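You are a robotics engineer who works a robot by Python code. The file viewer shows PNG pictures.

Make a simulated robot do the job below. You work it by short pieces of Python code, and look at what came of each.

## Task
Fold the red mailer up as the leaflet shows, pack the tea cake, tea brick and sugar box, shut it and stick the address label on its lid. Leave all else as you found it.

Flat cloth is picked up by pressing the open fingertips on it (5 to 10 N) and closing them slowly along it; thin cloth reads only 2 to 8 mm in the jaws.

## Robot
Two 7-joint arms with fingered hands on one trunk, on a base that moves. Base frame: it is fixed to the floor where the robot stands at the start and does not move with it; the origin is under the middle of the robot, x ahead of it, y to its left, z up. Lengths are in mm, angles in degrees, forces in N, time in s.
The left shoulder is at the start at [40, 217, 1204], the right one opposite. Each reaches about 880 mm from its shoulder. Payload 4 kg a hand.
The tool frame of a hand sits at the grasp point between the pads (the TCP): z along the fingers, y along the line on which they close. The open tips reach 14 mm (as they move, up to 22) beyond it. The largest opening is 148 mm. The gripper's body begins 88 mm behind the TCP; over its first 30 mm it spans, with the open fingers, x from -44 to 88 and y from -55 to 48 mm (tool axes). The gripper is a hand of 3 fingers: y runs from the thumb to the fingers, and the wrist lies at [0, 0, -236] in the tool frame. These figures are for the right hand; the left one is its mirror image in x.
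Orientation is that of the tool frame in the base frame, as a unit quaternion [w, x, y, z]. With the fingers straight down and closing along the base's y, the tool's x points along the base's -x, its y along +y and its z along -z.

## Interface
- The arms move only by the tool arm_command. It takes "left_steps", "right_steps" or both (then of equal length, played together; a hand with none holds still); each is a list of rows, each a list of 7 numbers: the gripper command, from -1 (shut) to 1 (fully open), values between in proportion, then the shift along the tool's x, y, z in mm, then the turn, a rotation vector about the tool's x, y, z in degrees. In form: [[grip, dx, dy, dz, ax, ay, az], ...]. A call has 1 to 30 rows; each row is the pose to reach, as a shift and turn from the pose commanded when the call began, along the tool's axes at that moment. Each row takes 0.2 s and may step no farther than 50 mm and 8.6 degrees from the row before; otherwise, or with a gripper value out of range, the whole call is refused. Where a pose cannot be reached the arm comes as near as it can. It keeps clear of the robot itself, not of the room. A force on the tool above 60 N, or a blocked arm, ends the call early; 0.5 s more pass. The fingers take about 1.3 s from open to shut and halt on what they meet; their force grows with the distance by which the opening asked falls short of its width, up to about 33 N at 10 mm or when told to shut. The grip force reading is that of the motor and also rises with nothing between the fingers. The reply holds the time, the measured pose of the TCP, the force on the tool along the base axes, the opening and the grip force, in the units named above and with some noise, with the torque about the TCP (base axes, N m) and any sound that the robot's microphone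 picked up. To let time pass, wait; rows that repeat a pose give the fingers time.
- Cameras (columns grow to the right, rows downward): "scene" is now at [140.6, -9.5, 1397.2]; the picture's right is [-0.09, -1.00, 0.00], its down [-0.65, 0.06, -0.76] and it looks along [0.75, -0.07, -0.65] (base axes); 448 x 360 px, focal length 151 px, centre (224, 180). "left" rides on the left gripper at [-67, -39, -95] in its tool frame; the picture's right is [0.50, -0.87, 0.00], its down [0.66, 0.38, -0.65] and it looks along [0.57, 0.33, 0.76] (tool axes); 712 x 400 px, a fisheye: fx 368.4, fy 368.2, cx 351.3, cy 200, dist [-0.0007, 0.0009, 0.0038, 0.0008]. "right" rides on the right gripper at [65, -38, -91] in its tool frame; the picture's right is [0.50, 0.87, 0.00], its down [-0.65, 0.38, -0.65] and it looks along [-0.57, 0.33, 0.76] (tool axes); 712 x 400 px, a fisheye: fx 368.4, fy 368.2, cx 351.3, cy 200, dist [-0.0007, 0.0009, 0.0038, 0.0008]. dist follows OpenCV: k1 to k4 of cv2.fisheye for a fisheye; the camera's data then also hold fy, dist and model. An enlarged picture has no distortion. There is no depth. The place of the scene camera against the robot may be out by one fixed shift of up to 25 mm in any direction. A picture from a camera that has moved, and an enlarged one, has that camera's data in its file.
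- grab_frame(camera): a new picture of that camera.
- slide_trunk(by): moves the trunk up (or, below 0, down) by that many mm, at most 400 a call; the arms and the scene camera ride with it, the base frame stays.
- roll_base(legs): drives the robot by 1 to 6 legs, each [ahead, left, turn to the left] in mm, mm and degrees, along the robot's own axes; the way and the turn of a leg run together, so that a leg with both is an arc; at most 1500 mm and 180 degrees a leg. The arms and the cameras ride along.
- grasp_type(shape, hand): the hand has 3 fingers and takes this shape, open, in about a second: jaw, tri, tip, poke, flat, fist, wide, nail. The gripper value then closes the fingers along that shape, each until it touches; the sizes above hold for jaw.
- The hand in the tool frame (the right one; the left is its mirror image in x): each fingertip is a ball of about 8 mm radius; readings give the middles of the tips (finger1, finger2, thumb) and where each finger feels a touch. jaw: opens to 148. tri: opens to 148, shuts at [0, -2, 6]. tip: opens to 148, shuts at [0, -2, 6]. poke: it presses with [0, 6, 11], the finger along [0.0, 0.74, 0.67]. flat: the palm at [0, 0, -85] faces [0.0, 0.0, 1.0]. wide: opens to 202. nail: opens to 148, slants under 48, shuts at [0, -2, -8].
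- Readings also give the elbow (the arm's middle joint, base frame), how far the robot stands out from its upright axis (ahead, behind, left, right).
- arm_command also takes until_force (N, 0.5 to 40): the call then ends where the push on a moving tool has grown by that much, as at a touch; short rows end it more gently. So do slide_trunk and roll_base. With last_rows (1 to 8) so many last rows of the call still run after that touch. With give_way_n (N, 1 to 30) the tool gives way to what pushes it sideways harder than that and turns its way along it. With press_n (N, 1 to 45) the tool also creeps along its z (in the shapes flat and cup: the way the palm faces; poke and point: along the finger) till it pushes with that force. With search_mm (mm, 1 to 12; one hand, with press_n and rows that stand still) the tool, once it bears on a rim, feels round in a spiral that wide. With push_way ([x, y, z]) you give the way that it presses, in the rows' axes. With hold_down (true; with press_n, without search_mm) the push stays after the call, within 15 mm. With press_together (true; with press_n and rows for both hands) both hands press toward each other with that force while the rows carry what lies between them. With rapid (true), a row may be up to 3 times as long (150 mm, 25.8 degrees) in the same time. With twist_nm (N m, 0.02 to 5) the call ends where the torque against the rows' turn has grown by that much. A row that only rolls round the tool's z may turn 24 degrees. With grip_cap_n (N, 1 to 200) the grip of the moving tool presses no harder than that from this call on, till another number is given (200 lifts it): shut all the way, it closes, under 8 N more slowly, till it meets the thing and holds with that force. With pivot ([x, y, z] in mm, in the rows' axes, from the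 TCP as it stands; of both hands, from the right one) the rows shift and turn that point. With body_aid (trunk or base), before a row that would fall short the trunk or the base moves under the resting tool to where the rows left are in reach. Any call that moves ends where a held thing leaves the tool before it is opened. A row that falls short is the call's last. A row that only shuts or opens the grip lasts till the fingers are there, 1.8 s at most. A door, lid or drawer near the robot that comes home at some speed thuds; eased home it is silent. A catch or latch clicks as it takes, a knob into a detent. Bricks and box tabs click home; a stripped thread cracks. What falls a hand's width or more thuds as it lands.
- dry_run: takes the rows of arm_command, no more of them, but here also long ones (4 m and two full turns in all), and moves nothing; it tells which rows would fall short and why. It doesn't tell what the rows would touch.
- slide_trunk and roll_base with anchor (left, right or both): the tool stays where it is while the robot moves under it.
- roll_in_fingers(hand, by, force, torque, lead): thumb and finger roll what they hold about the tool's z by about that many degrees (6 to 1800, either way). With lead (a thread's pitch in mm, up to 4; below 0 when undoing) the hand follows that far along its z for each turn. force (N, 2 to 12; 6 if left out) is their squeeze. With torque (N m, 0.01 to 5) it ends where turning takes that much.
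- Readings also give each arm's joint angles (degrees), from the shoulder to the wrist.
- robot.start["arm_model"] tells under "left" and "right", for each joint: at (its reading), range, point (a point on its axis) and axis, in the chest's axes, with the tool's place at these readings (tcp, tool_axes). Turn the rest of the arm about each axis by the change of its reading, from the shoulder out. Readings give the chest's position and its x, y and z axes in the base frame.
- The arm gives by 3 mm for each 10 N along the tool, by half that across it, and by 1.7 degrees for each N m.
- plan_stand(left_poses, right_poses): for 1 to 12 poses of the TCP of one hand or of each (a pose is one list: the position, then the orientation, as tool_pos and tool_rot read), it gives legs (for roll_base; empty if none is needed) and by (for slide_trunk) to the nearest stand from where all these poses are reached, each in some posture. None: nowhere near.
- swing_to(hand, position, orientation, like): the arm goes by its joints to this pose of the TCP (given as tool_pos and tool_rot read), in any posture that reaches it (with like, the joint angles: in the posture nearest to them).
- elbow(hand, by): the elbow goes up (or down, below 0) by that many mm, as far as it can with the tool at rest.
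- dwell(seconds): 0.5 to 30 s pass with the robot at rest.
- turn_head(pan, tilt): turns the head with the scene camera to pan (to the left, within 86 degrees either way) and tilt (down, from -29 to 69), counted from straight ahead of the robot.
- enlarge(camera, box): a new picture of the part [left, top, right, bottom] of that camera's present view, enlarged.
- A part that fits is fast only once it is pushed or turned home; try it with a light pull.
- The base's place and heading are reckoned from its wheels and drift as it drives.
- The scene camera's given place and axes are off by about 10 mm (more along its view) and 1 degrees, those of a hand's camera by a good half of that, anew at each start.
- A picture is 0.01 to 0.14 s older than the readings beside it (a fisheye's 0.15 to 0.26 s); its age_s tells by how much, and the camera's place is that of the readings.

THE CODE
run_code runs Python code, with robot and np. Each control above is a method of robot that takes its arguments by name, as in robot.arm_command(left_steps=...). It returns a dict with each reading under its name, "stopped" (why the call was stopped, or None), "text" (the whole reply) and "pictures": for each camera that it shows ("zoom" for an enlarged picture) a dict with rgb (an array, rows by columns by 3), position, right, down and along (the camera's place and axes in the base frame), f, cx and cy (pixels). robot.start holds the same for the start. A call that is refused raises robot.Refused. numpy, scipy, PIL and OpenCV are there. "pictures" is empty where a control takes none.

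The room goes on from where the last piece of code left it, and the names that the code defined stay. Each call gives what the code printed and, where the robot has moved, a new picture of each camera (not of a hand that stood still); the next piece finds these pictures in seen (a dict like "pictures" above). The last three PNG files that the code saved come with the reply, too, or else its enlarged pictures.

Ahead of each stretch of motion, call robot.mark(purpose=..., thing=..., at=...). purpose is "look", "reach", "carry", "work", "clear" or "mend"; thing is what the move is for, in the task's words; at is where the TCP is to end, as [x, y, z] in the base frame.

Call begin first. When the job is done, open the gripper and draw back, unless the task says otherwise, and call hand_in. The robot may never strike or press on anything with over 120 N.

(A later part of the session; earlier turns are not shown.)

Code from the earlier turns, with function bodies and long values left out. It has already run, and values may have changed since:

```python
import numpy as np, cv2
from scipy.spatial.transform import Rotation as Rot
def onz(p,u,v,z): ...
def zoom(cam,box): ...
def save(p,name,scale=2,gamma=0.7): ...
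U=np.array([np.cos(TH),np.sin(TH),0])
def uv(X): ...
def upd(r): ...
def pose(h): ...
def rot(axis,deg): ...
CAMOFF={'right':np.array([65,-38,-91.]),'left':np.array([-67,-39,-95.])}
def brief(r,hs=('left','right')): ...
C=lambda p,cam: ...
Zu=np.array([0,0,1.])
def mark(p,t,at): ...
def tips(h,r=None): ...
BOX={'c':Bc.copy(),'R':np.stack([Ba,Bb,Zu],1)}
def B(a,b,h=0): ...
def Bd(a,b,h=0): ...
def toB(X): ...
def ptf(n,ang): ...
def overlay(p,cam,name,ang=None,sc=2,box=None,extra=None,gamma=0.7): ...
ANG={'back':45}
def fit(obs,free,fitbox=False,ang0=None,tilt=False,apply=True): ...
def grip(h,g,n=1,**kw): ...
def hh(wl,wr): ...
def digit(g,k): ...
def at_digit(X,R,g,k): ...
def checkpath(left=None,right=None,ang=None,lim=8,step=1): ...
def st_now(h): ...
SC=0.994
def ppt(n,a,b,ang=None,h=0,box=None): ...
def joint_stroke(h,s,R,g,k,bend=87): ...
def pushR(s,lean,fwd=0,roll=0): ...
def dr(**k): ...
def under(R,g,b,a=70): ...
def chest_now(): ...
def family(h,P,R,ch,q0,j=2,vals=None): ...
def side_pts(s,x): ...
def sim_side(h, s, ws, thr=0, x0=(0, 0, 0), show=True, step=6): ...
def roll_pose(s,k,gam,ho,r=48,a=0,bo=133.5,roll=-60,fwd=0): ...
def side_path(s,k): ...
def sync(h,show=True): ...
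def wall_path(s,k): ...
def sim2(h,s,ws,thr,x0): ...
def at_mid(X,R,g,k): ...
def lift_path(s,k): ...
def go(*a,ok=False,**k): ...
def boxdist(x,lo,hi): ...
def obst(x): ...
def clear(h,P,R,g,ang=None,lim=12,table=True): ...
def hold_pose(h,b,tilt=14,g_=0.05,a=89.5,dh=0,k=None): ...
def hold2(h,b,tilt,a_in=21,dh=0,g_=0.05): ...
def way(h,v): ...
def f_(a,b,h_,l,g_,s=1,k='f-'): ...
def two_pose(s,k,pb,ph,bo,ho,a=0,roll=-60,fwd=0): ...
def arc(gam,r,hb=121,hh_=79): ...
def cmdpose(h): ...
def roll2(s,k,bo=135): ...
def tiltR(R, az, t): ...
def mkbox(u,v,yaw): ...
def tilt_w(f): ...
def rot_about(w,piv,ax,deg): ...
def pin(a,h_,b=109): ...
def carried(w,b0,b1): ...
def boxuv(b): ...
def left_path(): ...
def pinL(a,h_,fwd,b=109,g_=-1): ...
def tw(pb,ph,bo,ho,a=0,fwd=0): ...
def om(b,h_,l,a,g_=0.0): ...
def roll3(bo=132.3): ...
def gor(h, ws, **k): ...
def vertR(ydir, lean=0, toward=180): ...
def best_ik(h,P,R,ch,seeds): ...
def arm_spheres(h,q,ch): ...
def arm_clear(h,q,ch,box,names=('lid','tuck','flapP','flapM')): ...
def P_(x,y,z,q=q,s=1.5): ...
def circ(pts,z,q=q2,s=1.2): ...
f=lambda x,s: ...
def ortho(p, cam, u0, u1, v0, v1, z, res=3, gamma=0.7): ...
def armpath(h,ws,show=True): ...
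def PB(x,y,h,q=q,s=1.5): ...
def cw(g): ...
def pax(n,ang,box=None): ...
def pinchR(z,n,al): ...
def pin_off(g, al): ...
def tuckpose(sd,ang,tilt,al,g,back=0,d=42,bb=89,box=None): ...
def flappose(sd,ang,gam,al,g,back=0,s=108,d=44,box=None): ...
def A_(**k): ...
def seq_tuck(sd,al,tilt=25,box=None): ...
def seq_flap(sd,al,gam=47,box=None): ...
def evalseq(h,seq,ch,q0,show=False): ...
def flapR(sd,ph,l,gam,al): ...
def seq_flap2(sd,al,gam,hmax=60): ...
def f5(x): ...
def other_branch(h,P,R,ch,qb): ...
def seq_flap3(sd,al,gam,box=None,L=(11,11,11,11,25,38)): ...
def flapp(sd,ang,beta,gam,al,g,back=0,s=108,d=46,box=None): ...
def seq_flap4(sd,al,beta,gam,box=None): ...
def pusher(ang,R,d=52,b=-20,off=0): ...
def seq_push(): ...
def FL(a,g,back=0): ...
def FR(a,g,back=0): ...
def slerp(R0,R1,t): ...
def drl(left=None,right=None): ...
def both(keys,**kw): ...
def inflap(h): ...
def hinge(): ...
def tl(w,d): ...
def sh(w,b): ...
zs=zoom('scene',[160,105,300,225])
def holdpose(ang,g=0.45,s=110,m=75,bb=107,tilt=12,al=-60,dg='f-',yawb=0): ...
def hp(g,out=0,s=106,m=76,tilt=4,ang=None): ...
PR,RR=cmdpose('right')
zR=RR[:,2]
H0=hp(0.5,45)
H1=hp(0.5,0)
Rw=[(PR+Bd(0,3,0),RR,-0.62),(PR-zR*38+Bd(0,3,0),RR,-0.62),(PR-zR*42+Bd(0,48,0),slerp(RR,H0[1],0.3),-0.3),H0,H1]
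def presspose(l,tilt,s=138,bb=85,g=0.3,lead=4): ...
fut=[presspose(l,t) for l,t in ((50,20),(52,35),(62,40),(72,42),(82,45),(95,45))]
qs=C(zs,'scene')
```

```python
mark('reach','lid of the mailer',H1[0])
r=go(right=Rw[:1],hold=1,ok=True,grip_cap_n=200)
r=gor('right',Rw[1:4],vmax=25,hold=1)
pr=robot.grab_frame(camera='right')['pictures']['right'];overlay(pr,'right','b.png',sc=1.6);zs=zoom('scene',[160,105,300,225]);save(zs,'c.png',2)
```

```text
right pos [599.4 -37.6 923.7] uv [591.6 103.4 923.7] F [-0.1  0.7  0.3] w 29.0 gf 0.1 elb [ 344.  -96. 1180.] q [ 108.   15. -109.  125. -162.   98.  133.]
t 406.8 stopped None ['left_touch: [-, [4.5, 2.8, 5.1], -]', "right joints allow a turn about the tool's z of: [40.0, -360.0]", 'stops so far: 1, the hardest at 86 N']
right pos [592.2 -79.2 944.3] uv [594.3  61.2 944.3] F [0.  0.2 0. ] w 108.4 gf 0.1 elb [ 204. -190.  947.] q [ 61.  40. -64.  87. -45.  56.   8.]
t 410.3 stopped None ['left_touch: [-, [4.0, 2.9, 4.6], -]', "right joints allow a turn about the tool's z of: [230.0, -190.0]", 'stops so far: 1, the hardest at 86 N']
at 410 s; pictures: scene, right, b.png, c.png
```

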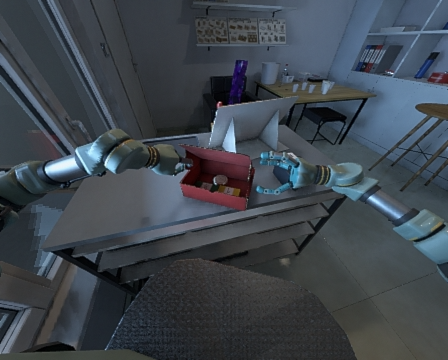

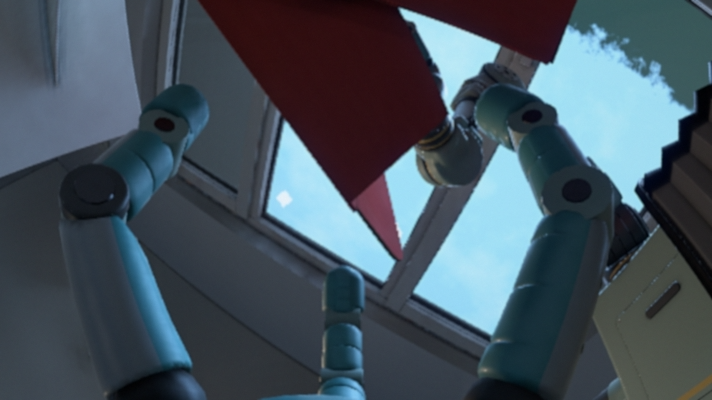

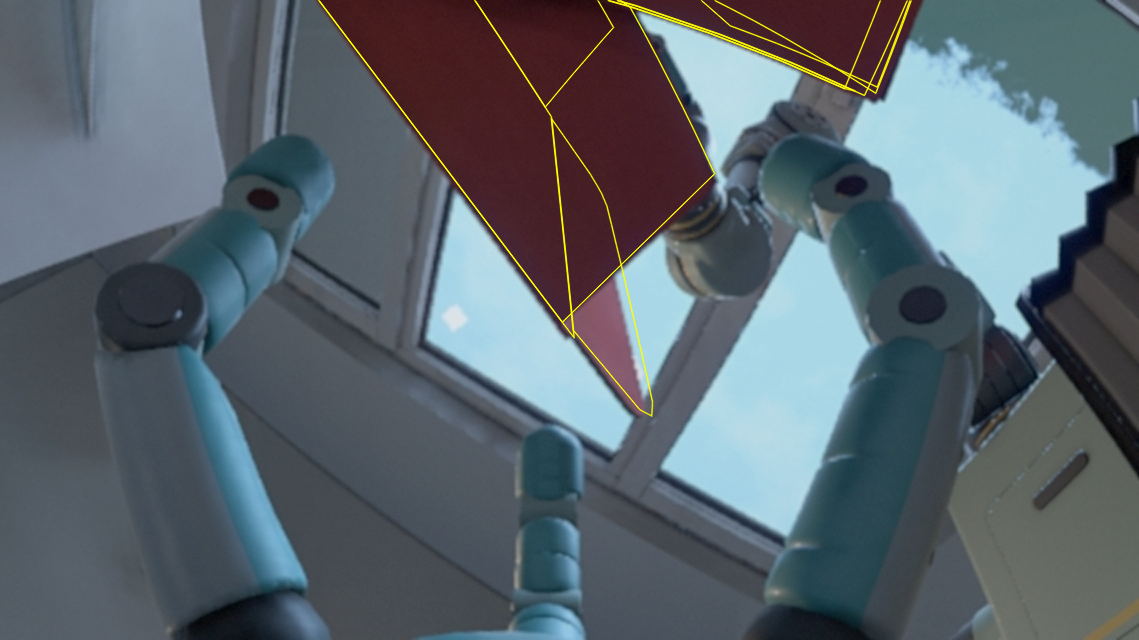

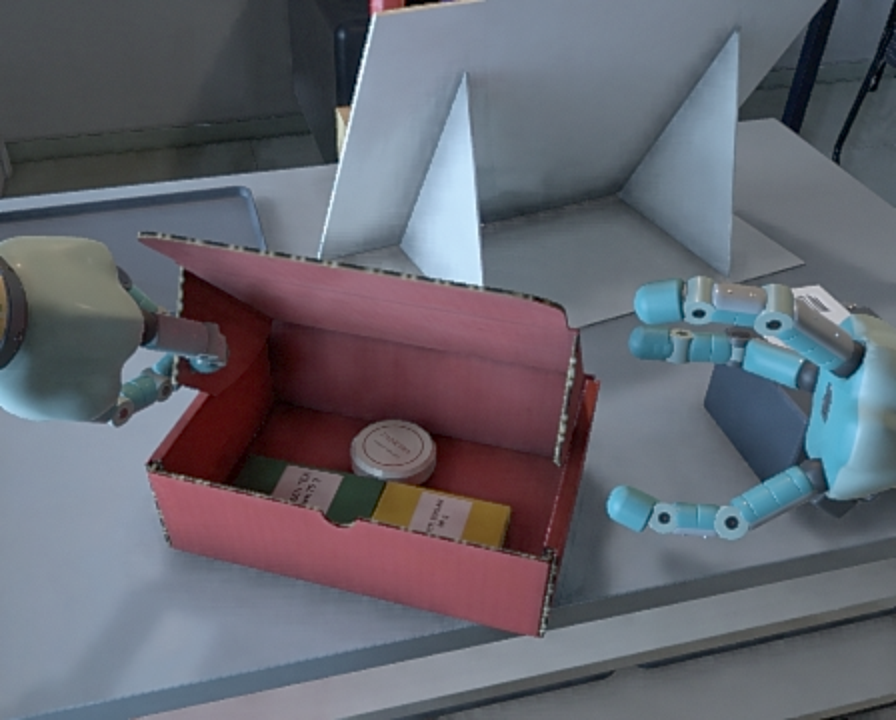

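```python
H1=hp(0.5,0,s=106,m=76.5)
r=go(right=[H1],vmax=14,hold=1)
def inlid(X,ang=None):
    Rn,t=ptf('lid',ang or ANG);x=(toB(X)/SC-t)@Rn;return np.array([-x[0]-155,x[1],x[2]]).round(1)
print([inlid(t) for t in tips('right')],r.get('right_touch'))
H2=(H1[0]+pax('lid',ANG)[:,2]*1.5,H1[1],0.3)
r=go(right=[H2],ok=True)
r=grip('right',-1,1,grip_cap_n=10);r=grip('right',-1,2)
print([inlid(t) for t in tips('right')],r.get('right_touch'))
zs=zoom('scene',[160,105,300,225]);save(zs,'c.png',2)
```

```text
right pos [623.1 -46.8 944.1] uv [616.8 100.  944.1] F [-0.4 -0.3 -0.6] w 108.4 gf 0.0 elb [ 231. -175.  944.] q [ 62.  35. -66.  87. -46.  51.  12.]
t 411.6 stopped None ['left_touch: [-, [3.8, 2.6, 4.6], -]', "right joints allow a turn about the tool's z of: [230.0, -190.0]", 'stops so far: 1, the hardest at 86 N']
[array([106.7, 108.6,  79.2]), array([162.4, 101.3, -17.3]), array([ 51. , 101.4, -17.6])] None
right pos [622.4 -46.5 943.1] uv [616.1 100.1 943.1] F [-0.5  0.3  0. ] w 100.8 gf 8.2 elb [ 231. -173.  943.] q [ 62.  35. -66.  88. -46.  50.  12.]
t 412.3 stopped None ['left_touch: [-, [3.3, 3.3, 4.7], -]', "right joints allow a turn about the tool's z of: [230.0, -190.0]", 'stops so far: 1, the hardest at 86 N']
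right pos [624.3 -46.9 942.8] uv [618.  100.1 942.8] F [1.3 1.2 0.6] w 80.7 gf 9.9 elb [ 232. -172.  943.] q [ 62.  35. -66.  88. -46.  50.  12.]
t 413.5 stopped None ['left_mean force: [-0.25, 0.52, 1.81]', 'left_touch: [-, [3.9, 2.6, 4.8], -]', 'right_mean force: [0.21, 0.27, 0.1]', 'right_touch: [[43.0, 25.7, 0.3], [-35.7, 22.0, 6.2], [4.3, -45.4, 6.6]]', "right joints allow a turn about the tool's z of: [230.0, -190.0]", 'stops so far: 1, the hardest at 86 N']
right pos [624.3 -46.7 943. ] uv [618.  100.3 943. ] F [ 1.8  0.7 -0.7] w 78.5 gf 10.1 elb [ 232. -174.  942.] q [ 62.  35. -66.  88. -46.  50.  12.]
t 414.1 stopped None ['left_mean force: [-0.83, 0.17, 1.91]', 'left_touch: [-, [4.2, 3.5, 5.0], -]', 'right_mean force: [2.02, 0.62, 0.28]', 'right_touch: [[43.8, 24.6, -1.0], [-33.7, 22.3, 6.1], [4.9, -43.5, 6.2]]', "right joints allow a turn about the tool's z of: [230.0, -190.0]", 'stops so far: 1, the hardest at 86 N']
[array([105.1, 106.9,  67.1]), array([142. , 102.9,  -9.4]), array([ 64.7, 102.6,  -7.7])] [[43.8, 24.6, -1.0], [-33.7, 22.3, 6.1], [4.9, -43.5, 6.2]]
at 414 s; pictures: scene, right, c.png
```

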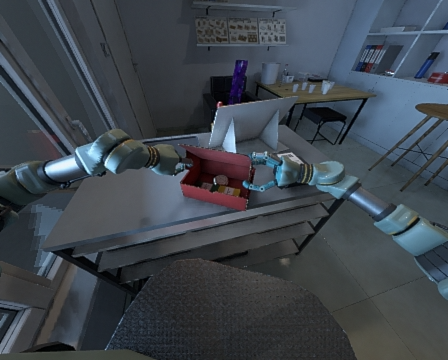

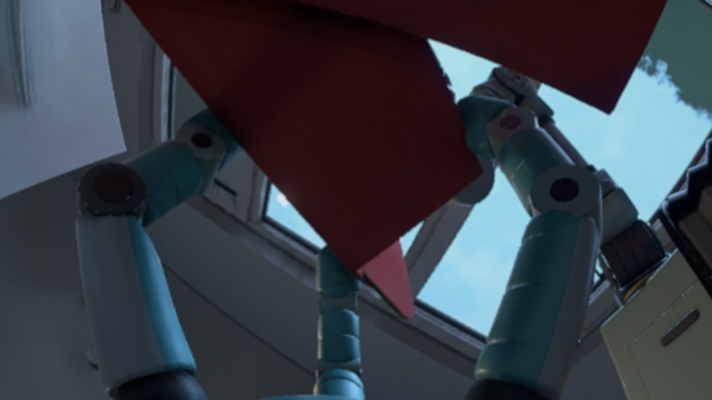

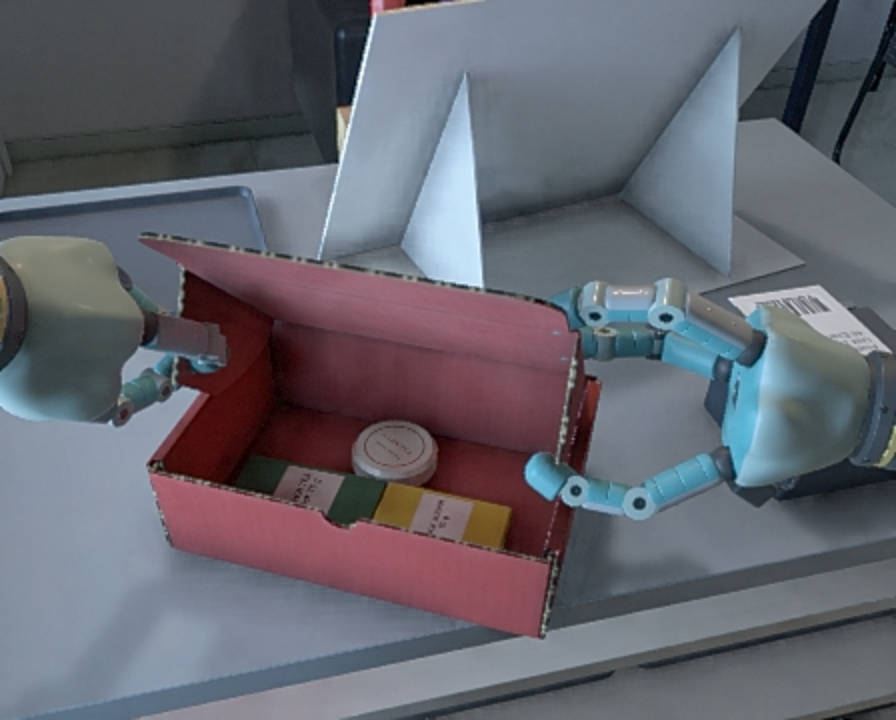

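```python
yaw=boxuv(BOX)[2];PL,RL=cmdpose('left');zL=RL[:,2]
def RPu(t):return vertR(240+yaw,t,180+yaw)
phs=[0,12,24,36,48,60,72,84,96,105,112];tls=np.interp(phs,[0,50,112],[12,20,30])
arc=[pusher(A_(tuck=p),RPu(t),d=52,b=-5,off=(3 if p==0 else -1)) for p,t in zip(phs,tls)]
for p,w in zip(phs,arc):
    Rn,t=ptf('tuck',A_(tuck=p));T=[(toB(w[0]+w[1]@digit(-1,k))/SC-t)@Rn for k in ('f+','f-','th')]
    print(p,toB(w[0]).round(),[(round(-x[0]-310),round(x[2])) for x in T],clear('left',*w,A_(tuck=p),6))
m_=pax('lid',ANG)[:,2]
Lw=[(PL+Bd(0,-3,0),RL,-0.62),(PL-zL*38+Bd(0,-3,0),RL,-0.62),(PL-zL*50+Bd(0,-45,0)-m_*10,slerp(RL,arc[0][1],.25),-0.7),(B(50,-150,240),slerp(RL,arc[0][1],.7),-0.9),(arc[0][0]+Bd(-5,-25,22),arc[0][1],-1),arc[0]]
checkpath(Lw,None,lim=7);armpath('left',Lw);print(dr(left=Lw));print(drl(Lw+arc))
print(hh(arc[-1],st_now('right')))
```

```text
0 [ 53.  -5. 240.] [(51, -23), (55, -16), (51, -23)] ['tuck-:f22=3']
12 [ 66.  -5. 229.] [(50, -16), (55, -11), (50, -16)] ['tuck-:f1tip=5', 'tuck-:f22=-1', 'tuck-:thtip=5']
24 [ 74.  -5. 220.] [(50, -15), (56, -10), (50, -15)] ['tuck-:f1tip=3', 'tuck-:f2tip=-1', 'tuck-:thtip=3']
36 [ 80.  -5. 209.] [(50, -13), (57, -10), (50, -13)] ['tuck-:f1tip=2', 'tuck-:f2tip=-1', 'tuck-:thtip=2']
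48 [ 83.  -5. 197.] [(50, -12), (57, -10), (50, -12)] ['tuck-:f1tip=1', 'tuck-:f2tip=-1', 'tuck-:thtip=1']
60 [ 83.  -5. 186.] [(49, -11), (57, -10), (49, -11)] ['tuck-:f1tip=-1', 'tuck-:f2tip=-1', 'tuck-:thtip=-1']
72 [ 81.  -5. 174.] [(49, -10), (57, -11), (49, -10)] ['tuck-:f1tip=-1', 'tuck-:f2tip=-1', 'tuck-:thtip=-1']
84 [ 78.  -5. 164.] [(50, -10), (57, -12), (50, -10)] ['tuck-:f1tip=-1', 'tuck-:f2tip=1', 'tuck-:thtip=-1']
96 [ 72.  -5. 155.] [(50, -10), (57, -13), (50, -10)] ['tuck-:f1tip=-1', 'tuck-:f2tip=2', 'tuck-:thtip=-1']
105 [ 67.  -5. 149.] [(50, -10), (56, -14), (50, -10)] ['tuck-:f1tip=-1', 'tuck-:f2tip=3', 'tuck-:thtip=-1']
112 [ 62.  -5. 146.] [(50, -10), (56, -15), (50, -10)] ['tuck-:f1tip=-1', 'tuck-:f2tip=4', 'tuck-:thtip=-1']
16 steps
   (0, ['l:flapM-:f2tip=1'])
   (1, ['l:flapM+:f1tip=4', 'l:flapM-:f2tip=4'])
   (2, ['l:flapM+:f1tip=6'])
   (15, ['l:tuck-:f22=6'])
err 0 margin 7 clear (47, 'tuck', 'wrist') last q [ 104.   30.  -74.  100. -134.  134.   78.]
every row is in reach
every row is in reach
(87, 'f11', 'f2tip')
at 414 s; pictures: scene
```

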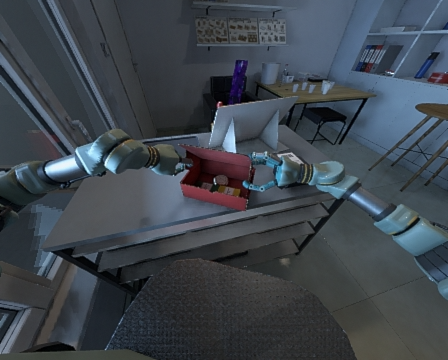

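```python
arc=[pusher(A_(tuck=p),RPu(t),d=49,b=-5,off=(3 if p==0 else -1)) for p,t in zip(phs,tls)]
Lw[-2]=(arc[0][0]+Bd(-5,-25,22),arc[0][1],-1);Lw[-1]=arc[0]
mark('reach','tuck flap of the lid',arc[0][0])
r=go(left=Lw[:1],hold=1,ok=True)
r=gor('left',Lw[1:],vmax=30,hold=1)
print([inlid(t) for t in tips('right')])
pr=robot.grab_frame(camera='right')['pictures']['right'];overlay(pr,'right','b.png',sc=1.4);zs=zoom('scene',[160,105,300,225]);save(zs,'c.png',2)
```

```text
left pos [767.5 133.3 924.1] uv [715.2 308.8 924.1] F [-0.2  0.2  0.9] w 23.8 gf 0.0 elb [ 557.  710. 1009.] q [  63.   63.  -57.  132. -156.   82.   79.]
t 415.1 stopped None ['right_touch: [[43.8, 26.5, -3.9], [-31.1, 20.6, 4.9], [5.1, -41.8, 6.3]]', "left joints allow a turn about the tool's z of: [300.0, -110.0]", 'stops so far: 1, the hardest at 86 N']
left pos [ 773.5  177.4 1021.6] uv [ 710.7  353.1 1021.6] F [-1.4  0.4 -1.1] w 16.9 gf 18.8 elb [ 588.  667. 1103.] q [  92.   57.  -61.  117. -139.  121.   64.]
t 417.1 stopped stopped in row 8 (right hand): the held thing left the tool; the commanded pose is now the measured one ['left_touch: [[-16.5, 16.8, -8.7], [5.2, 3.9, 2.8], -]', 'right_touch: [-, [-17.3, 14.6, 15.5], -]', "left joints allow a turn about the tool's z of: [250.0, -130.0]", 'stops so far: 1, the hardest at 86 N', 'stopped in row 8 (right hand): the held thing left the tool; the commanded pose is now the measured one']
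left pos [ 682.8   77.2 1059.1] uv [ 645.9  234.5 1059.1] F [-0.5  0.1 -1.3] w 10.8 gf 20.0 elb [ 611.  516. 1191.] q [ 107.   32.  -75.   98. -134.  136.   74.]
t 419.7 stopped stopped in row 9 (left hand): the held thing left the tool; the commanded pose is now the measured one ['left_touch: [-, [4.3, 4.3, 1.4], -]', "left joints allow a turn about the tool's z of: [260.0, -120.0]", 'stops so far: 1, the hardest at 86 N', 'stopped in row 9 (left hand): the held thing left the tool; the commanded pose is now the measured one']
left pos [ 671.5   66.2 1044.5] uv [ 637.5  221.1 1044.5] F [1.8 3.3 1.1] w 10.8 gf 19.6 elb [ 615.  504. 1175.] q [ 104.   30.  -74.  101. -135.  134.   78.]
t 421.2 stopped None ['left_touch: [-, [4.4, 4.8, 2.5], -]', "left joints allow a turn about the tool's z of: [260.0, -110.0]", 'stops so far: 1, the hardest at 86 N']
[array([104.2, 108.4,  23.3]), array([110.8, 106.7,  15.5]), array([100.9, 106.5,  13.5])]
at 421 s; pictures: scene, right, left, b.png, c.png
```

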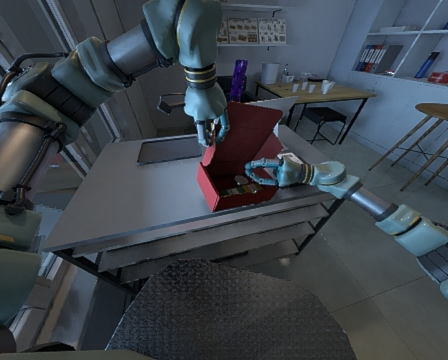

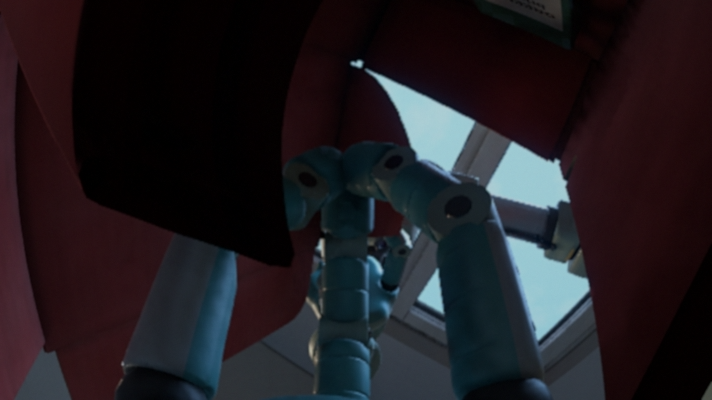

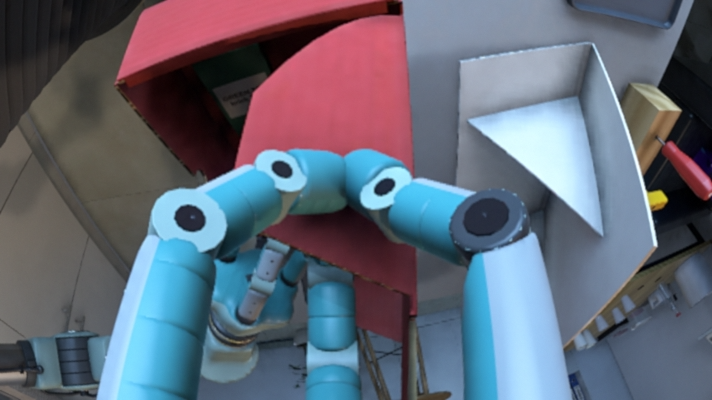

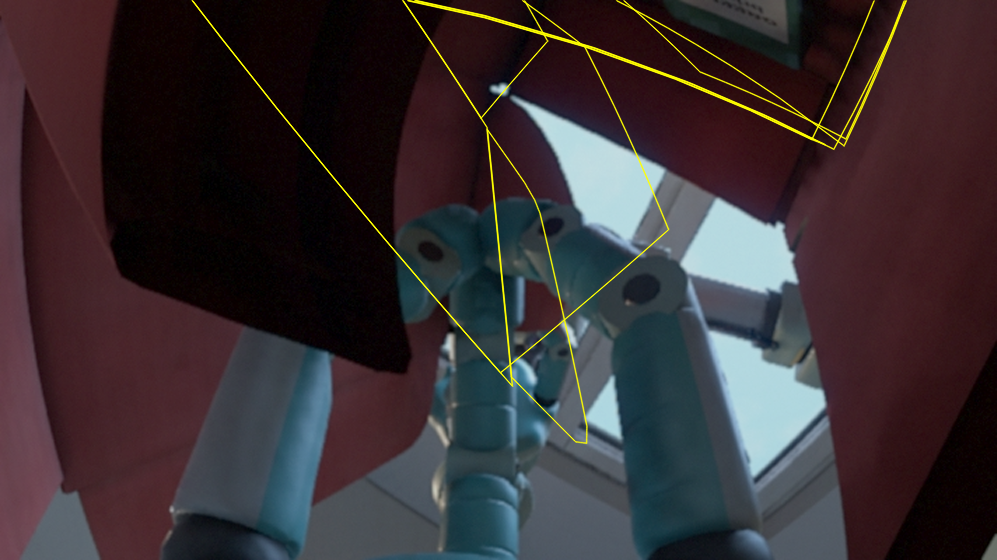

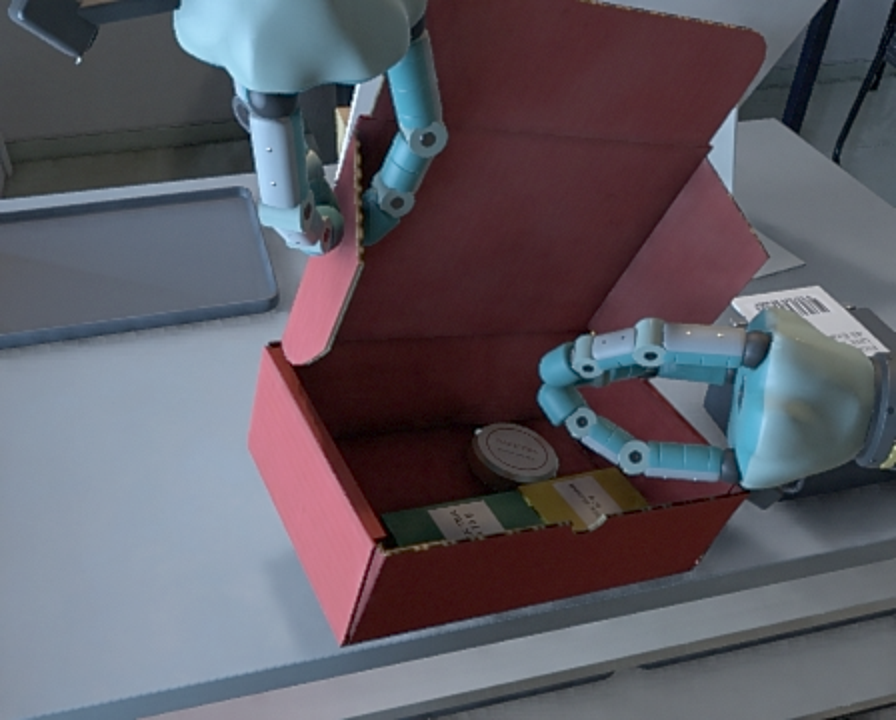

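```python
r=upd(robot.dwell(seconds=0.6));brief(r);print(r['left_fingertips'],r['right_fingertips'],r['left_wrist_torque'])
zs=zoom('scene',[170,85,310,225]);save(zs,'c.png',2.4,0.6)
pl=robot.grab_frame(camera='left')['pictures']['left'];pr=robot.grab_frame(camera='right')['pictures']['right'];save(pl,'a.png',1.6,0.6);save(pr,'b.png',1.6,0.45)
```

```text
left pos [ 671.4   66.2 1044.5] uv [ 637.4  221.1 1044.5] F [2.4 3.5 1.4] w 10.8 gf 20.2 elb [ 615.  504. 1175.] q [ 104.   30.  -74.  101. -135.  134.   78.]
right pos [620.7 -49.7 942.3] uv [615.2  96.6 942.3] F [-1.9 -1.9 -0.7] w 0.0 gf 10.5 elb [ 231. -174.  944.] q [ 62.  36. -66.  88. -46.  50.  12.]
t 421.8 stopped None ['left_mean force: [2.26, 3.42, 1.37]', 'left_touch: [-, [3.8, 5.1, 1.9], -]', 'right_mean force: [-1.76, -3.03, -1.04]', 'stops so far: 1, the hardest at 86 N']
[[-5.5, -0.4, 0.7], [8.4, 7.1, 3.7], [0.5, -9.3, 4.1]] [[6.8, 3.0, 5.7], [-3.3, 4.9, 6.8], [0.5, -5.5, 7.0]] [0.14, -0.13, 0.11]
at 422 s; pictures: scene, c.png, a.png, b.png
```

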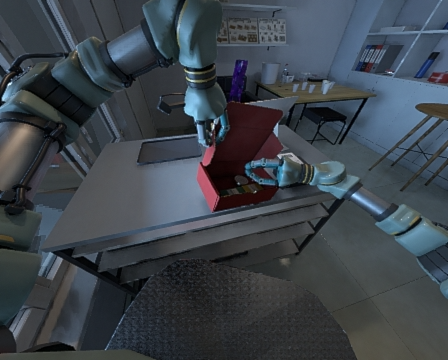

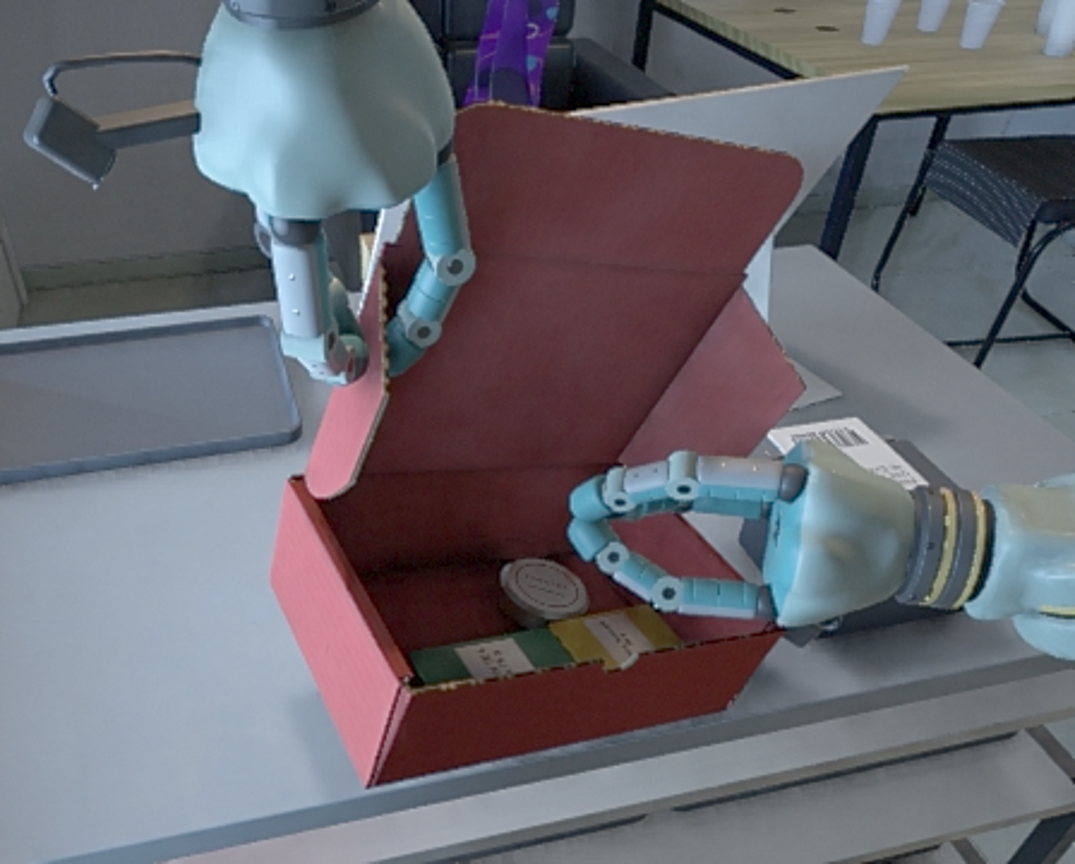

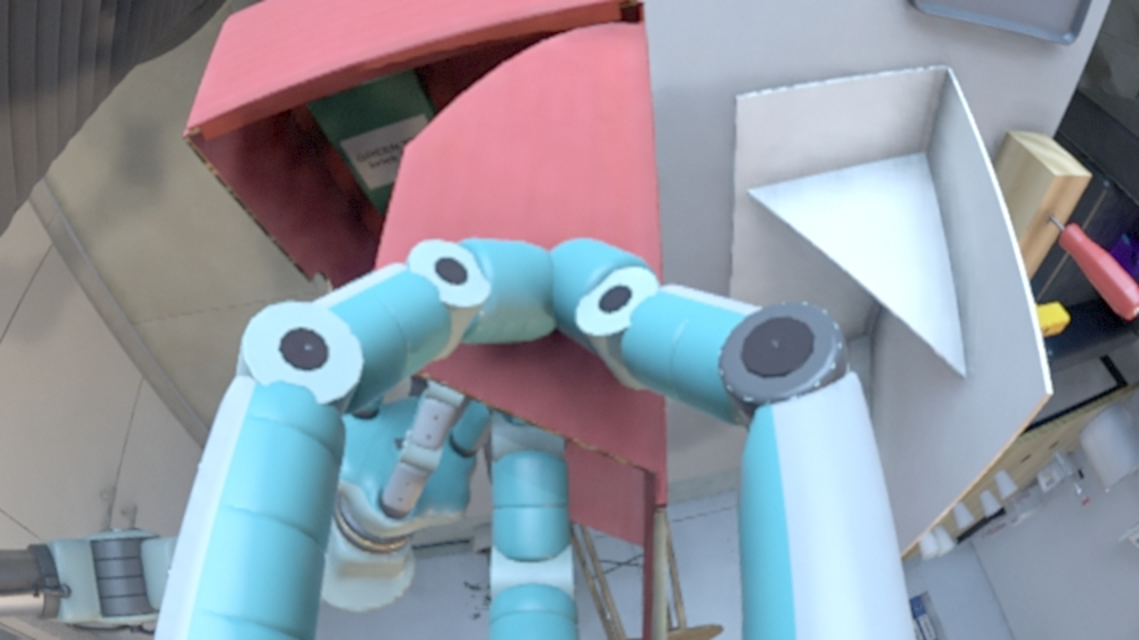

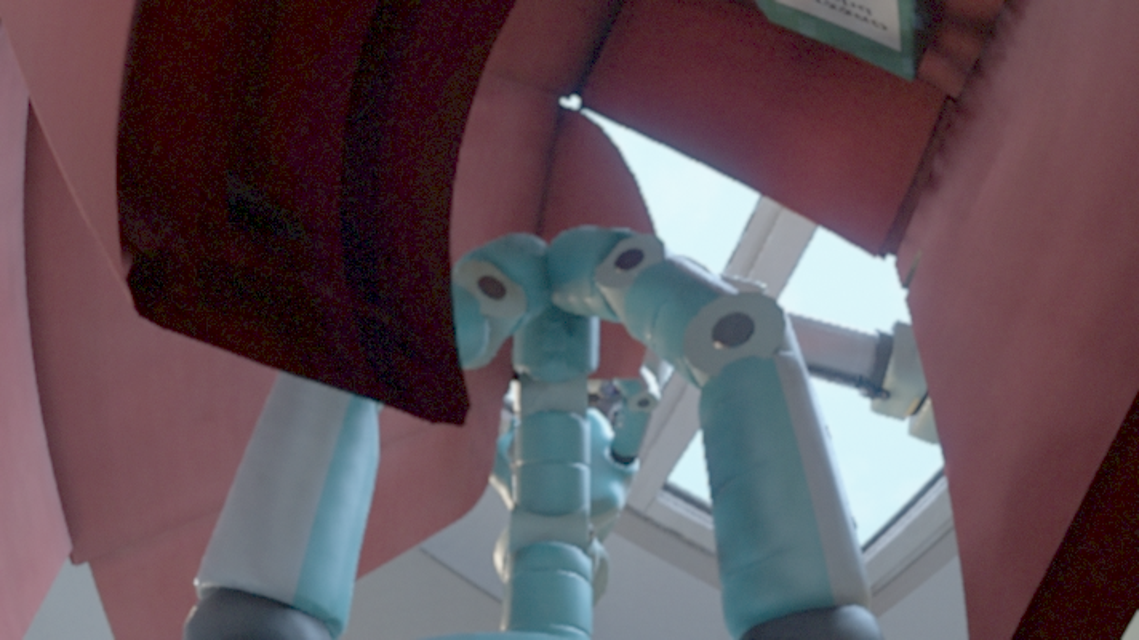

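```python
BOXflat=dict(BOX);ANGflat=dict(ANG)
obs=[(zs,'scene',2.4,[('base',78,-122.5,367,786),('base',-78,-122.5,272,582),('base',78,122.5,728,710),('sideM',79,-198.5,401,683),('sideM',-79,-198.5,289,480),('front',152.3,121,780,628),('lid',-155,113,620,463),('lid',-310,113,747,276),('flapP',-277,178,805,386),('lid',-310,-113,386,243),('flapM',-277,-178,387,394),('flapM',-223,-178,352,483),('tuck',-373,103,794,160),('tuck',-373,-103,470,107)]),
(pl,'left',1.6,[('base',78,-122.5,225,18),('sideM',79,-198.5,188,129),('sideM',-79,-198.5,622,3),('flapM',-223,-178,408,143),('flapM',-302,-113,662,475),('lid',-310,-113,665,507),('flapM',-157,-113,645,25)])]
BOX.update(mkbox(640,120,5));BOX['c']=BOX['c']+Zu*20
fit(obs,['lid','flapP','flapM'],True,ang0=A_(lid=15,flapP=50,flapM=90),tilt=True)
print('centre',uv(BOX['c']).round(),'axes',[uv(BOX['R'][:,i]).round(2) for i in range(3)])
for a_,b_ in ((78,-122.5),(-78,-122.5),(78,122.5),(-78,122.5)):print(a_,b_,uv(B(a_,b_)).round())
for h in ('left','right'):print(h,toB(pose(h)[0]).round(),clear(h,*pose(h),-1,None,15))
print('cam',toB(pose('right')[0]+pose('right')[1]@CAMOFF['right']).round(),inflap('left')[0])
overlay(zs,'scene','c.png',sc=2.4);overlay(pl,'left','a.png',sc=1.4)
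```

```text
{'lid': 17.1, 'flapP': 60.9, 'flapM': 77.4} box [ -3.3  32.5   6.8  15.1 -15.    1.7] res [ 3.6  2.6 -0.3  4.8 -1.1 -1.2  4.1  0.7  0.8  2.2  3.7 -1.1 -3.2  0.   1.5 -2.5  0.8  0.8  1.6 -1.8  0.1  1.  -0.1 -0.4 10.6  5.5 -2.7  0.3  0.1
 -3.9 -0.9 -1.   4.5 -6.3 -0.4 -0.1  4.6  1.5  4.2  3.2  1.2 -4.9]
centre [629. 151. 839.] axes [array([-1. , -0.2, -0. ]), array([ 0.2, -0.9, -0.3]), array([ 0. , -0.3,  1. ])]
78 -122.5 [528. 251. 869.]
-78 -122.5 [681. 282. 873.]
78 122.5 [578.  19. 805.]
-78 122.5 [730.  51. 810.]
left [ -28. -118.  180.] ['lid+:th2=8', 'tuck+:f10=14', 'tuck+:palm=14', 'flapM+:f1tip=0', 'flapM+:f22=-10', 'flapM-:th2=-9']
right [ 22.  22. 113.] ['front+:f10=13', 'front+:cam=-8', 'fearP-:cam=-12', 'sideP-:cam=-14', 'spineP+:cam=-11', 'innerP+:cam=-6']
cam [ 69. 122.  72.] [-266.6 -140.1    2.1]
at 422 s; pictures: c.png, a.png
```

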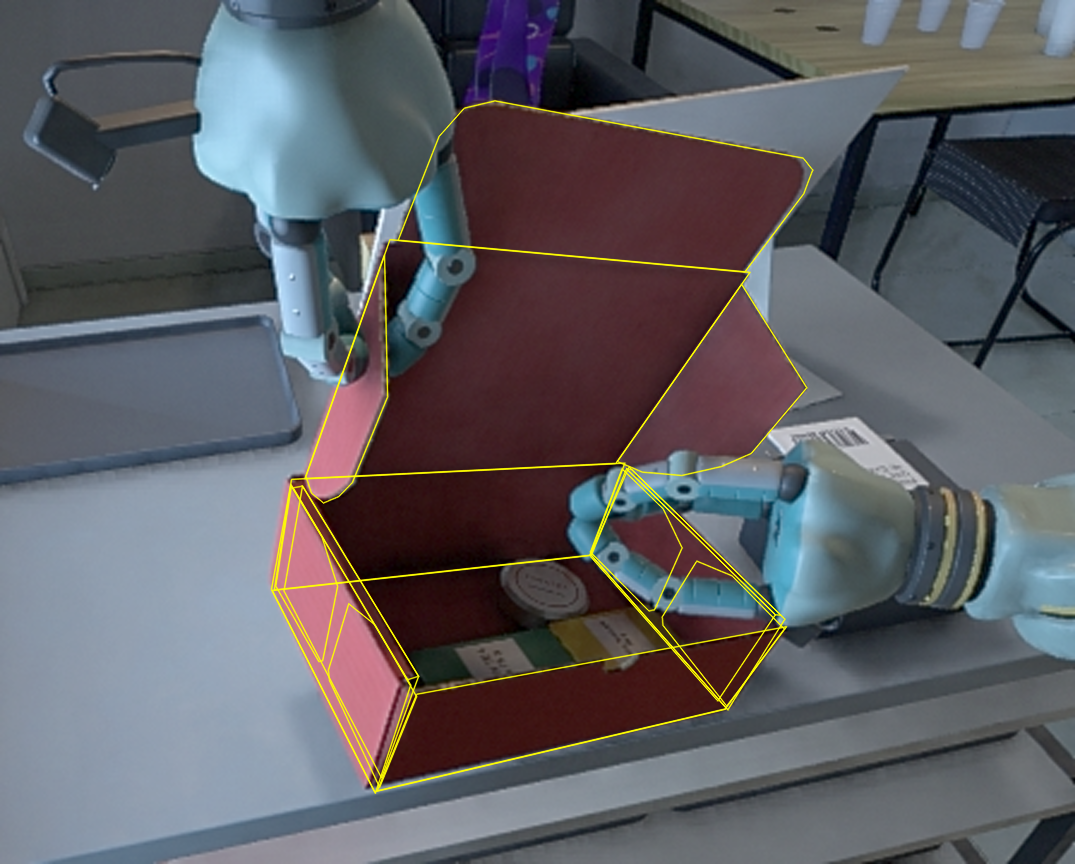

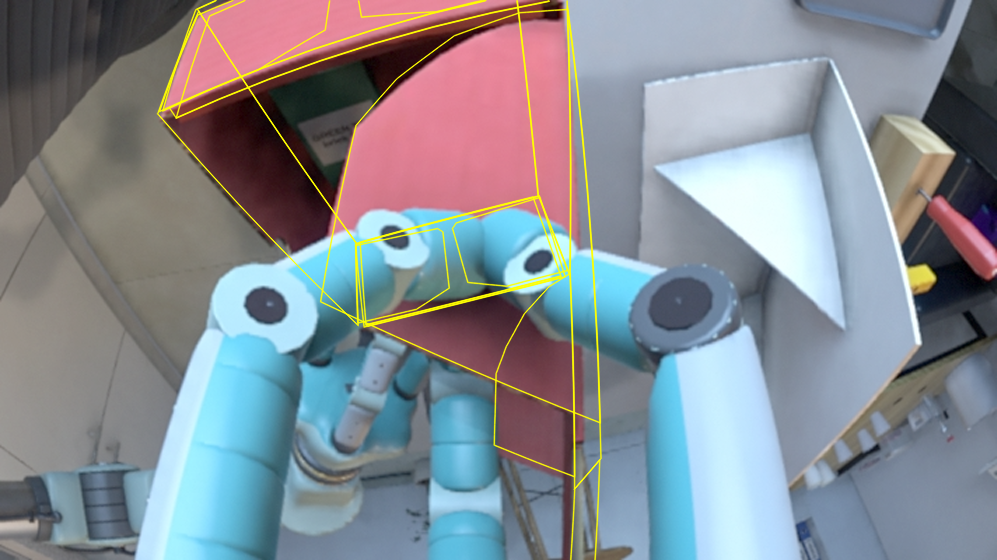

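```python
sync('left');sync('right');BT=dict(BOX);WL=(*cmdpose('left'),-1);PR,RR=cmdpose('right')
edge=B(0,122.5,0);ax=BOX['R'][:,0]
def rollbox(b,d):R_=rot(ax,d+1e-9);return {'c':edge+R_@(b['c']-edge),'R':R_@b['R']}
sg=1 if rollbox(BT,5)['c'][2]<BT['c'][2] else -1
b1=rollbox(BT,sg*4);b2=rollbox(BT,sg*8);print(uv(b2['c']),uv(b2['R'][:,2]))
Lw=[carried(WL,BT,b1),carried(WL,BT,b2)]
Rw=[(PR-RR[:,2]*25+Zu*10,RR,-1),(PR-RR[:,2]*95+Zu*45-U*10,RR,-1)]
print([uv(w[0]).round() for w in Lw+Rw]);BOX.update(b2);print(clear('right',*Rw[-1],None,25));BOX.update(BT)
d=dr(left=Lw,right=Rw);print(d)
if 'every row' in d:
    mark('mend','red mailer',Lw[-1][0]);r=go(left=Lw,right=Rw,vmax=12,wmax=2,ok=True,hold=2);BOX.update(b2)
    zs=zoom('scene',[170,85,310,225]);overlay(zs,'scene','c.png',sc=2.2,gamma=0.6)
```

```text
sync left [-0.3  1.  -2.4]
sync right [1.2 3.2 0.8]
[629.1 154.1 822.6] [-0.  -0.1  1. ]
[array([ 634.,  238., 1029.]), array([ 631.,  252., 1014.]), array([604.,  78., 955.]), array([561.,  16., 993.])]
[]
every row is in reach
left pos [ 674.1   77.6 1030.4] uv [ 637.4  232.8 1030.4] F [ 1.5  0.8 -2.4] w 10.7 gf 19.8 elb [ 620.  529. 1154.] q [ 101.   34.  -70.  107. -135.  132.   82.]
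right pos [609.3 -60.8 949.9] uv [606.7  83.1 949.9] F [ 0.4 -1.4 -0.6] w 0.0 gf 9.7 elb [ 219. -180.  952.] q [ 62.  38. -65.  89. -46.  52.  12.]
t 422.9 stopped stopped in row 4 (left hand): the held thing left the tool; the commanded pose is now the measured one ['left_touch: [-, [3.4, 4.1, 2.1], -]', "left joints allow a turn about the tool's z of: [270.0, -110.0]", "right joints allow a turn about the tool's z of: [230.0, -190.0]", 'stops so far: 1, the hardest at 86 N', 'stopped in row 4 (left hand): the held thing left the tool; the commanded pose is now the measured one']
at 424 s; pictures: scene, right, left, c.png
```

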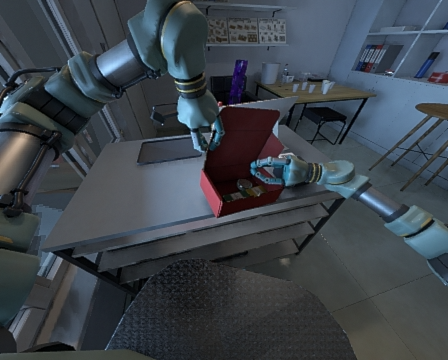

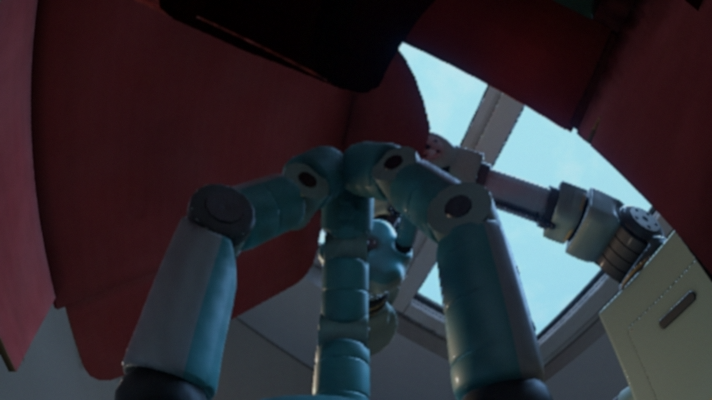

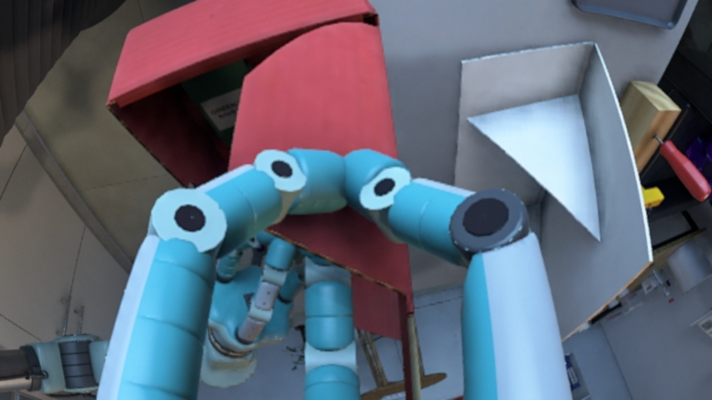

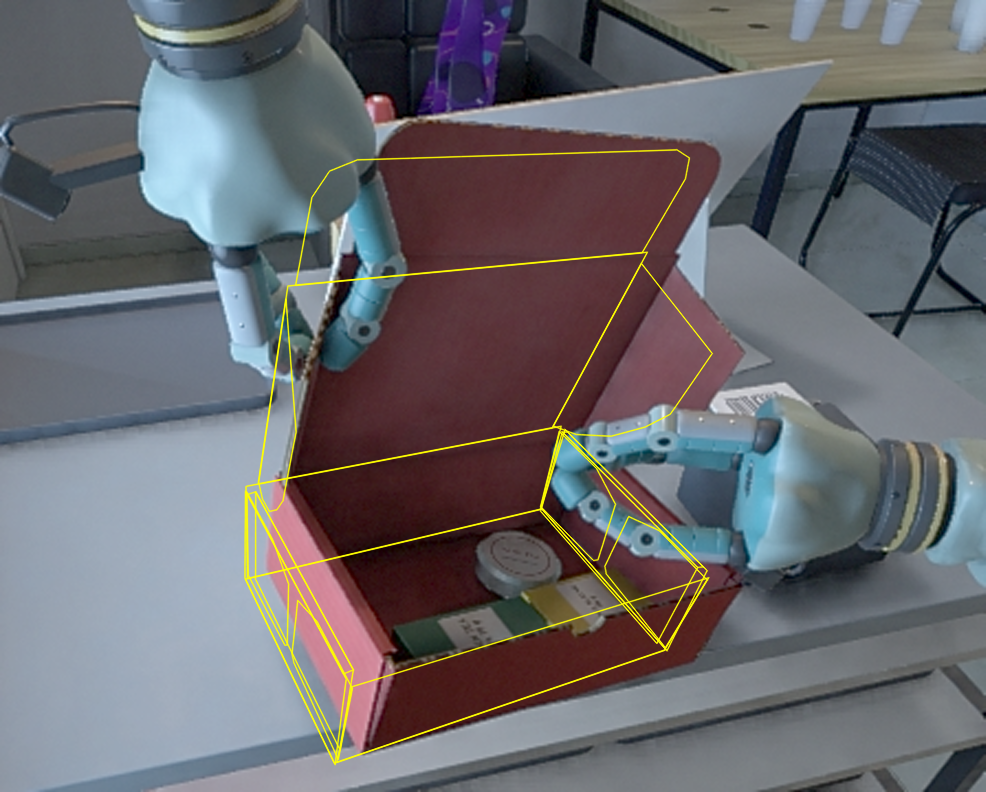

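```python
pl=seen['left']
obs=[(zs,'scene',2.2,[('base',78,-122.5,361,750),('base',-78,-122.5,264,566),('base',78,122.5,695,661),('sideM',79,-198.5,386,657),('sideM',-79,-198.5,277,476),('front',152.3,121,743,583),('lid',-310,113,680,254),('flapP',-277,178,744,352),('lid',-310,-113,343,254),('tuck',-373,103,712,148),('tuck',-373,-103,405,126)]),
(pl,'left',1,[('base',78,-122.5,129,31),('sideM',79,-198.5,107,101),('sideM',-79,-198.5,364,14),('flapM',-223,-178,245,77),('flapM',-302,-113,410,296),('lid',-310,-113,414,312),('flapM',-157,-113,379,27),('flapM',-277,-178,222,200)][:7])]
fit(obs,['lid','flapP','flapM'],True,tilt=True)
print('centre',uv(BOX['c']).round(),'axes',[uv(BOX['R'][:,i]).round(2) for i in range(3)])
for a_,b_ in ((78,-122.5),(-78,-122.5),(78,122.5),(-78,122.5)):print(a_,b_,uv(B(a_,b_)).round())
X,Rr=inflap('left');print(X,'z in flap',Rr[:,2].round(2),'inner dir in flap',(Rr@np.array([.866,.5,0])).round(2))
print(clear('right',*pose('right'),-1,None,15))
overlay(zs,'scene','c.png',sc=2.2,gamma=0.6)
```

```text
{'lid': 15.5, 'flapP': 61.2, 'flapM': 58.3} box [-16.5 -10.1   0.1   7.8  -4.5  -2.6] res [ 2.8  3.6  2.   5.8 -1.4 -1.3  2.1  1.1 -0.2  1.8 -0.4 -1.2  1.3 -1.3  0.6  0.6  0.4 -1.8 11.   3.5 -3.3  0.5 -1.  -2.6  0.2  0.2  4.6 -4.6 -0.6
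 -0.2  3.2  2.1  2.6  4.6  1.1 -3.4]
centre [615. 140. 830.] axes [array([-1. , -0.2,  0. ]), array([ 0.2, -1. , -0.2]), array([ 0.1, -0.2,  1. ])]
78 -122.5 [514. 241. 856.]
-78 -122.5 [667. 274. 854.]
78 122.5 [564.   7. 807.]
-78 122.5 [716.  39. 805.]
[-263.  -136.2    2.2] z in flap [0.9 0.2 0.3] inner dir in flap [-0.4  0.3  0.8]
['front+:cam=-3', 'fearP-:cam=-7', 'sideP-:cam=-10', 'spineP-:cam=-9', 'innerP+:cam=-2']
at 424 s; pictures: c.png
```

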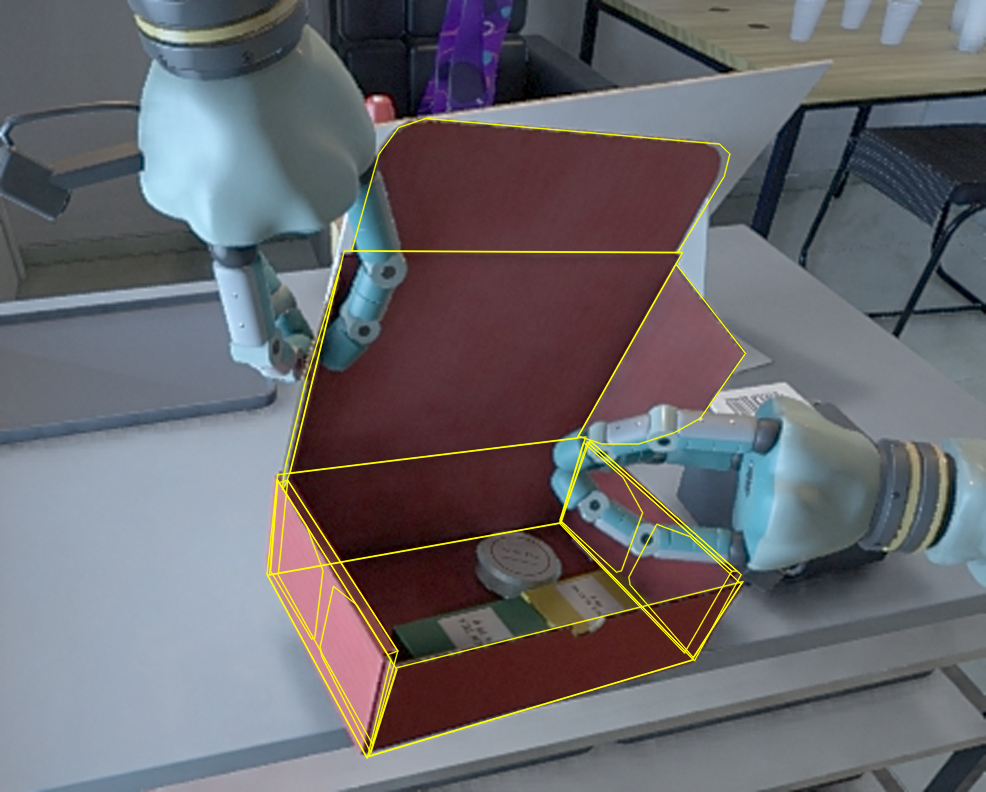

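```python
sync('left');BT=dict(BOX);tb=mkbox(668,178,-8);at_=A_(lid=16,flapM=60,flapP=60)
wt=flappose(-1,at_,12,60,-1,s=108,d=24,box=tb);P,R=cmdpose('left');print(uv(P).round(),uv(wt[0]).round(),Rot.from_matrix(R.T@wt[1]).as_rotvec(degrees=True).round())
def mid(t,tz):
    X=P*(1-t)+wt[0]*t;X[2]=P[2]*(1-tz)+wt[0][2]*tz;return (X,slerp(R,wt[1],t),-1)
Lw=[mid(.3,.2),mid(.6,.5)]
d=drl(Lw+[wt]);print(d)
if 'every row' in d:
    mark('mend','red mailer',wt[0]);r=go(left=Lw,vmax=10,wmax=3,ok=True,hold=2)
    zs=zoom('scene',[170,85,310,225]);save(zs,'c.png',2.2,0.6)
```

```text
sync left [-1.7  1.5  1.6]
[ 635.  234. 1032.] [723. 299. 987.] [10.  2. 39.]
every row is in reach
left pos [ 731.6  103.6 1009.7] uv [ 687.2  271.5 1009.7] F [ 0.1 -0.1  0.2] w 10.2 gf 19.9 elb [ 615.  578. 1150.] q [ 102.   42.  -78.  109. -136.  122.   58.]
t 430.2 stopped None ['left_mean force: [-0.32, -0.42, -0.07]', 'left_touch: [-, [2.3, 3.0, 3.0], -]', 'right_mean force: [-0.16, -0.18, -0.2]', "left joints allow a turn about the tool's z of: [240.0, -130.0]", 'stops so far: 1, the hardest at 86 N']
at 430 s; pictures: scene, left, c.png
```

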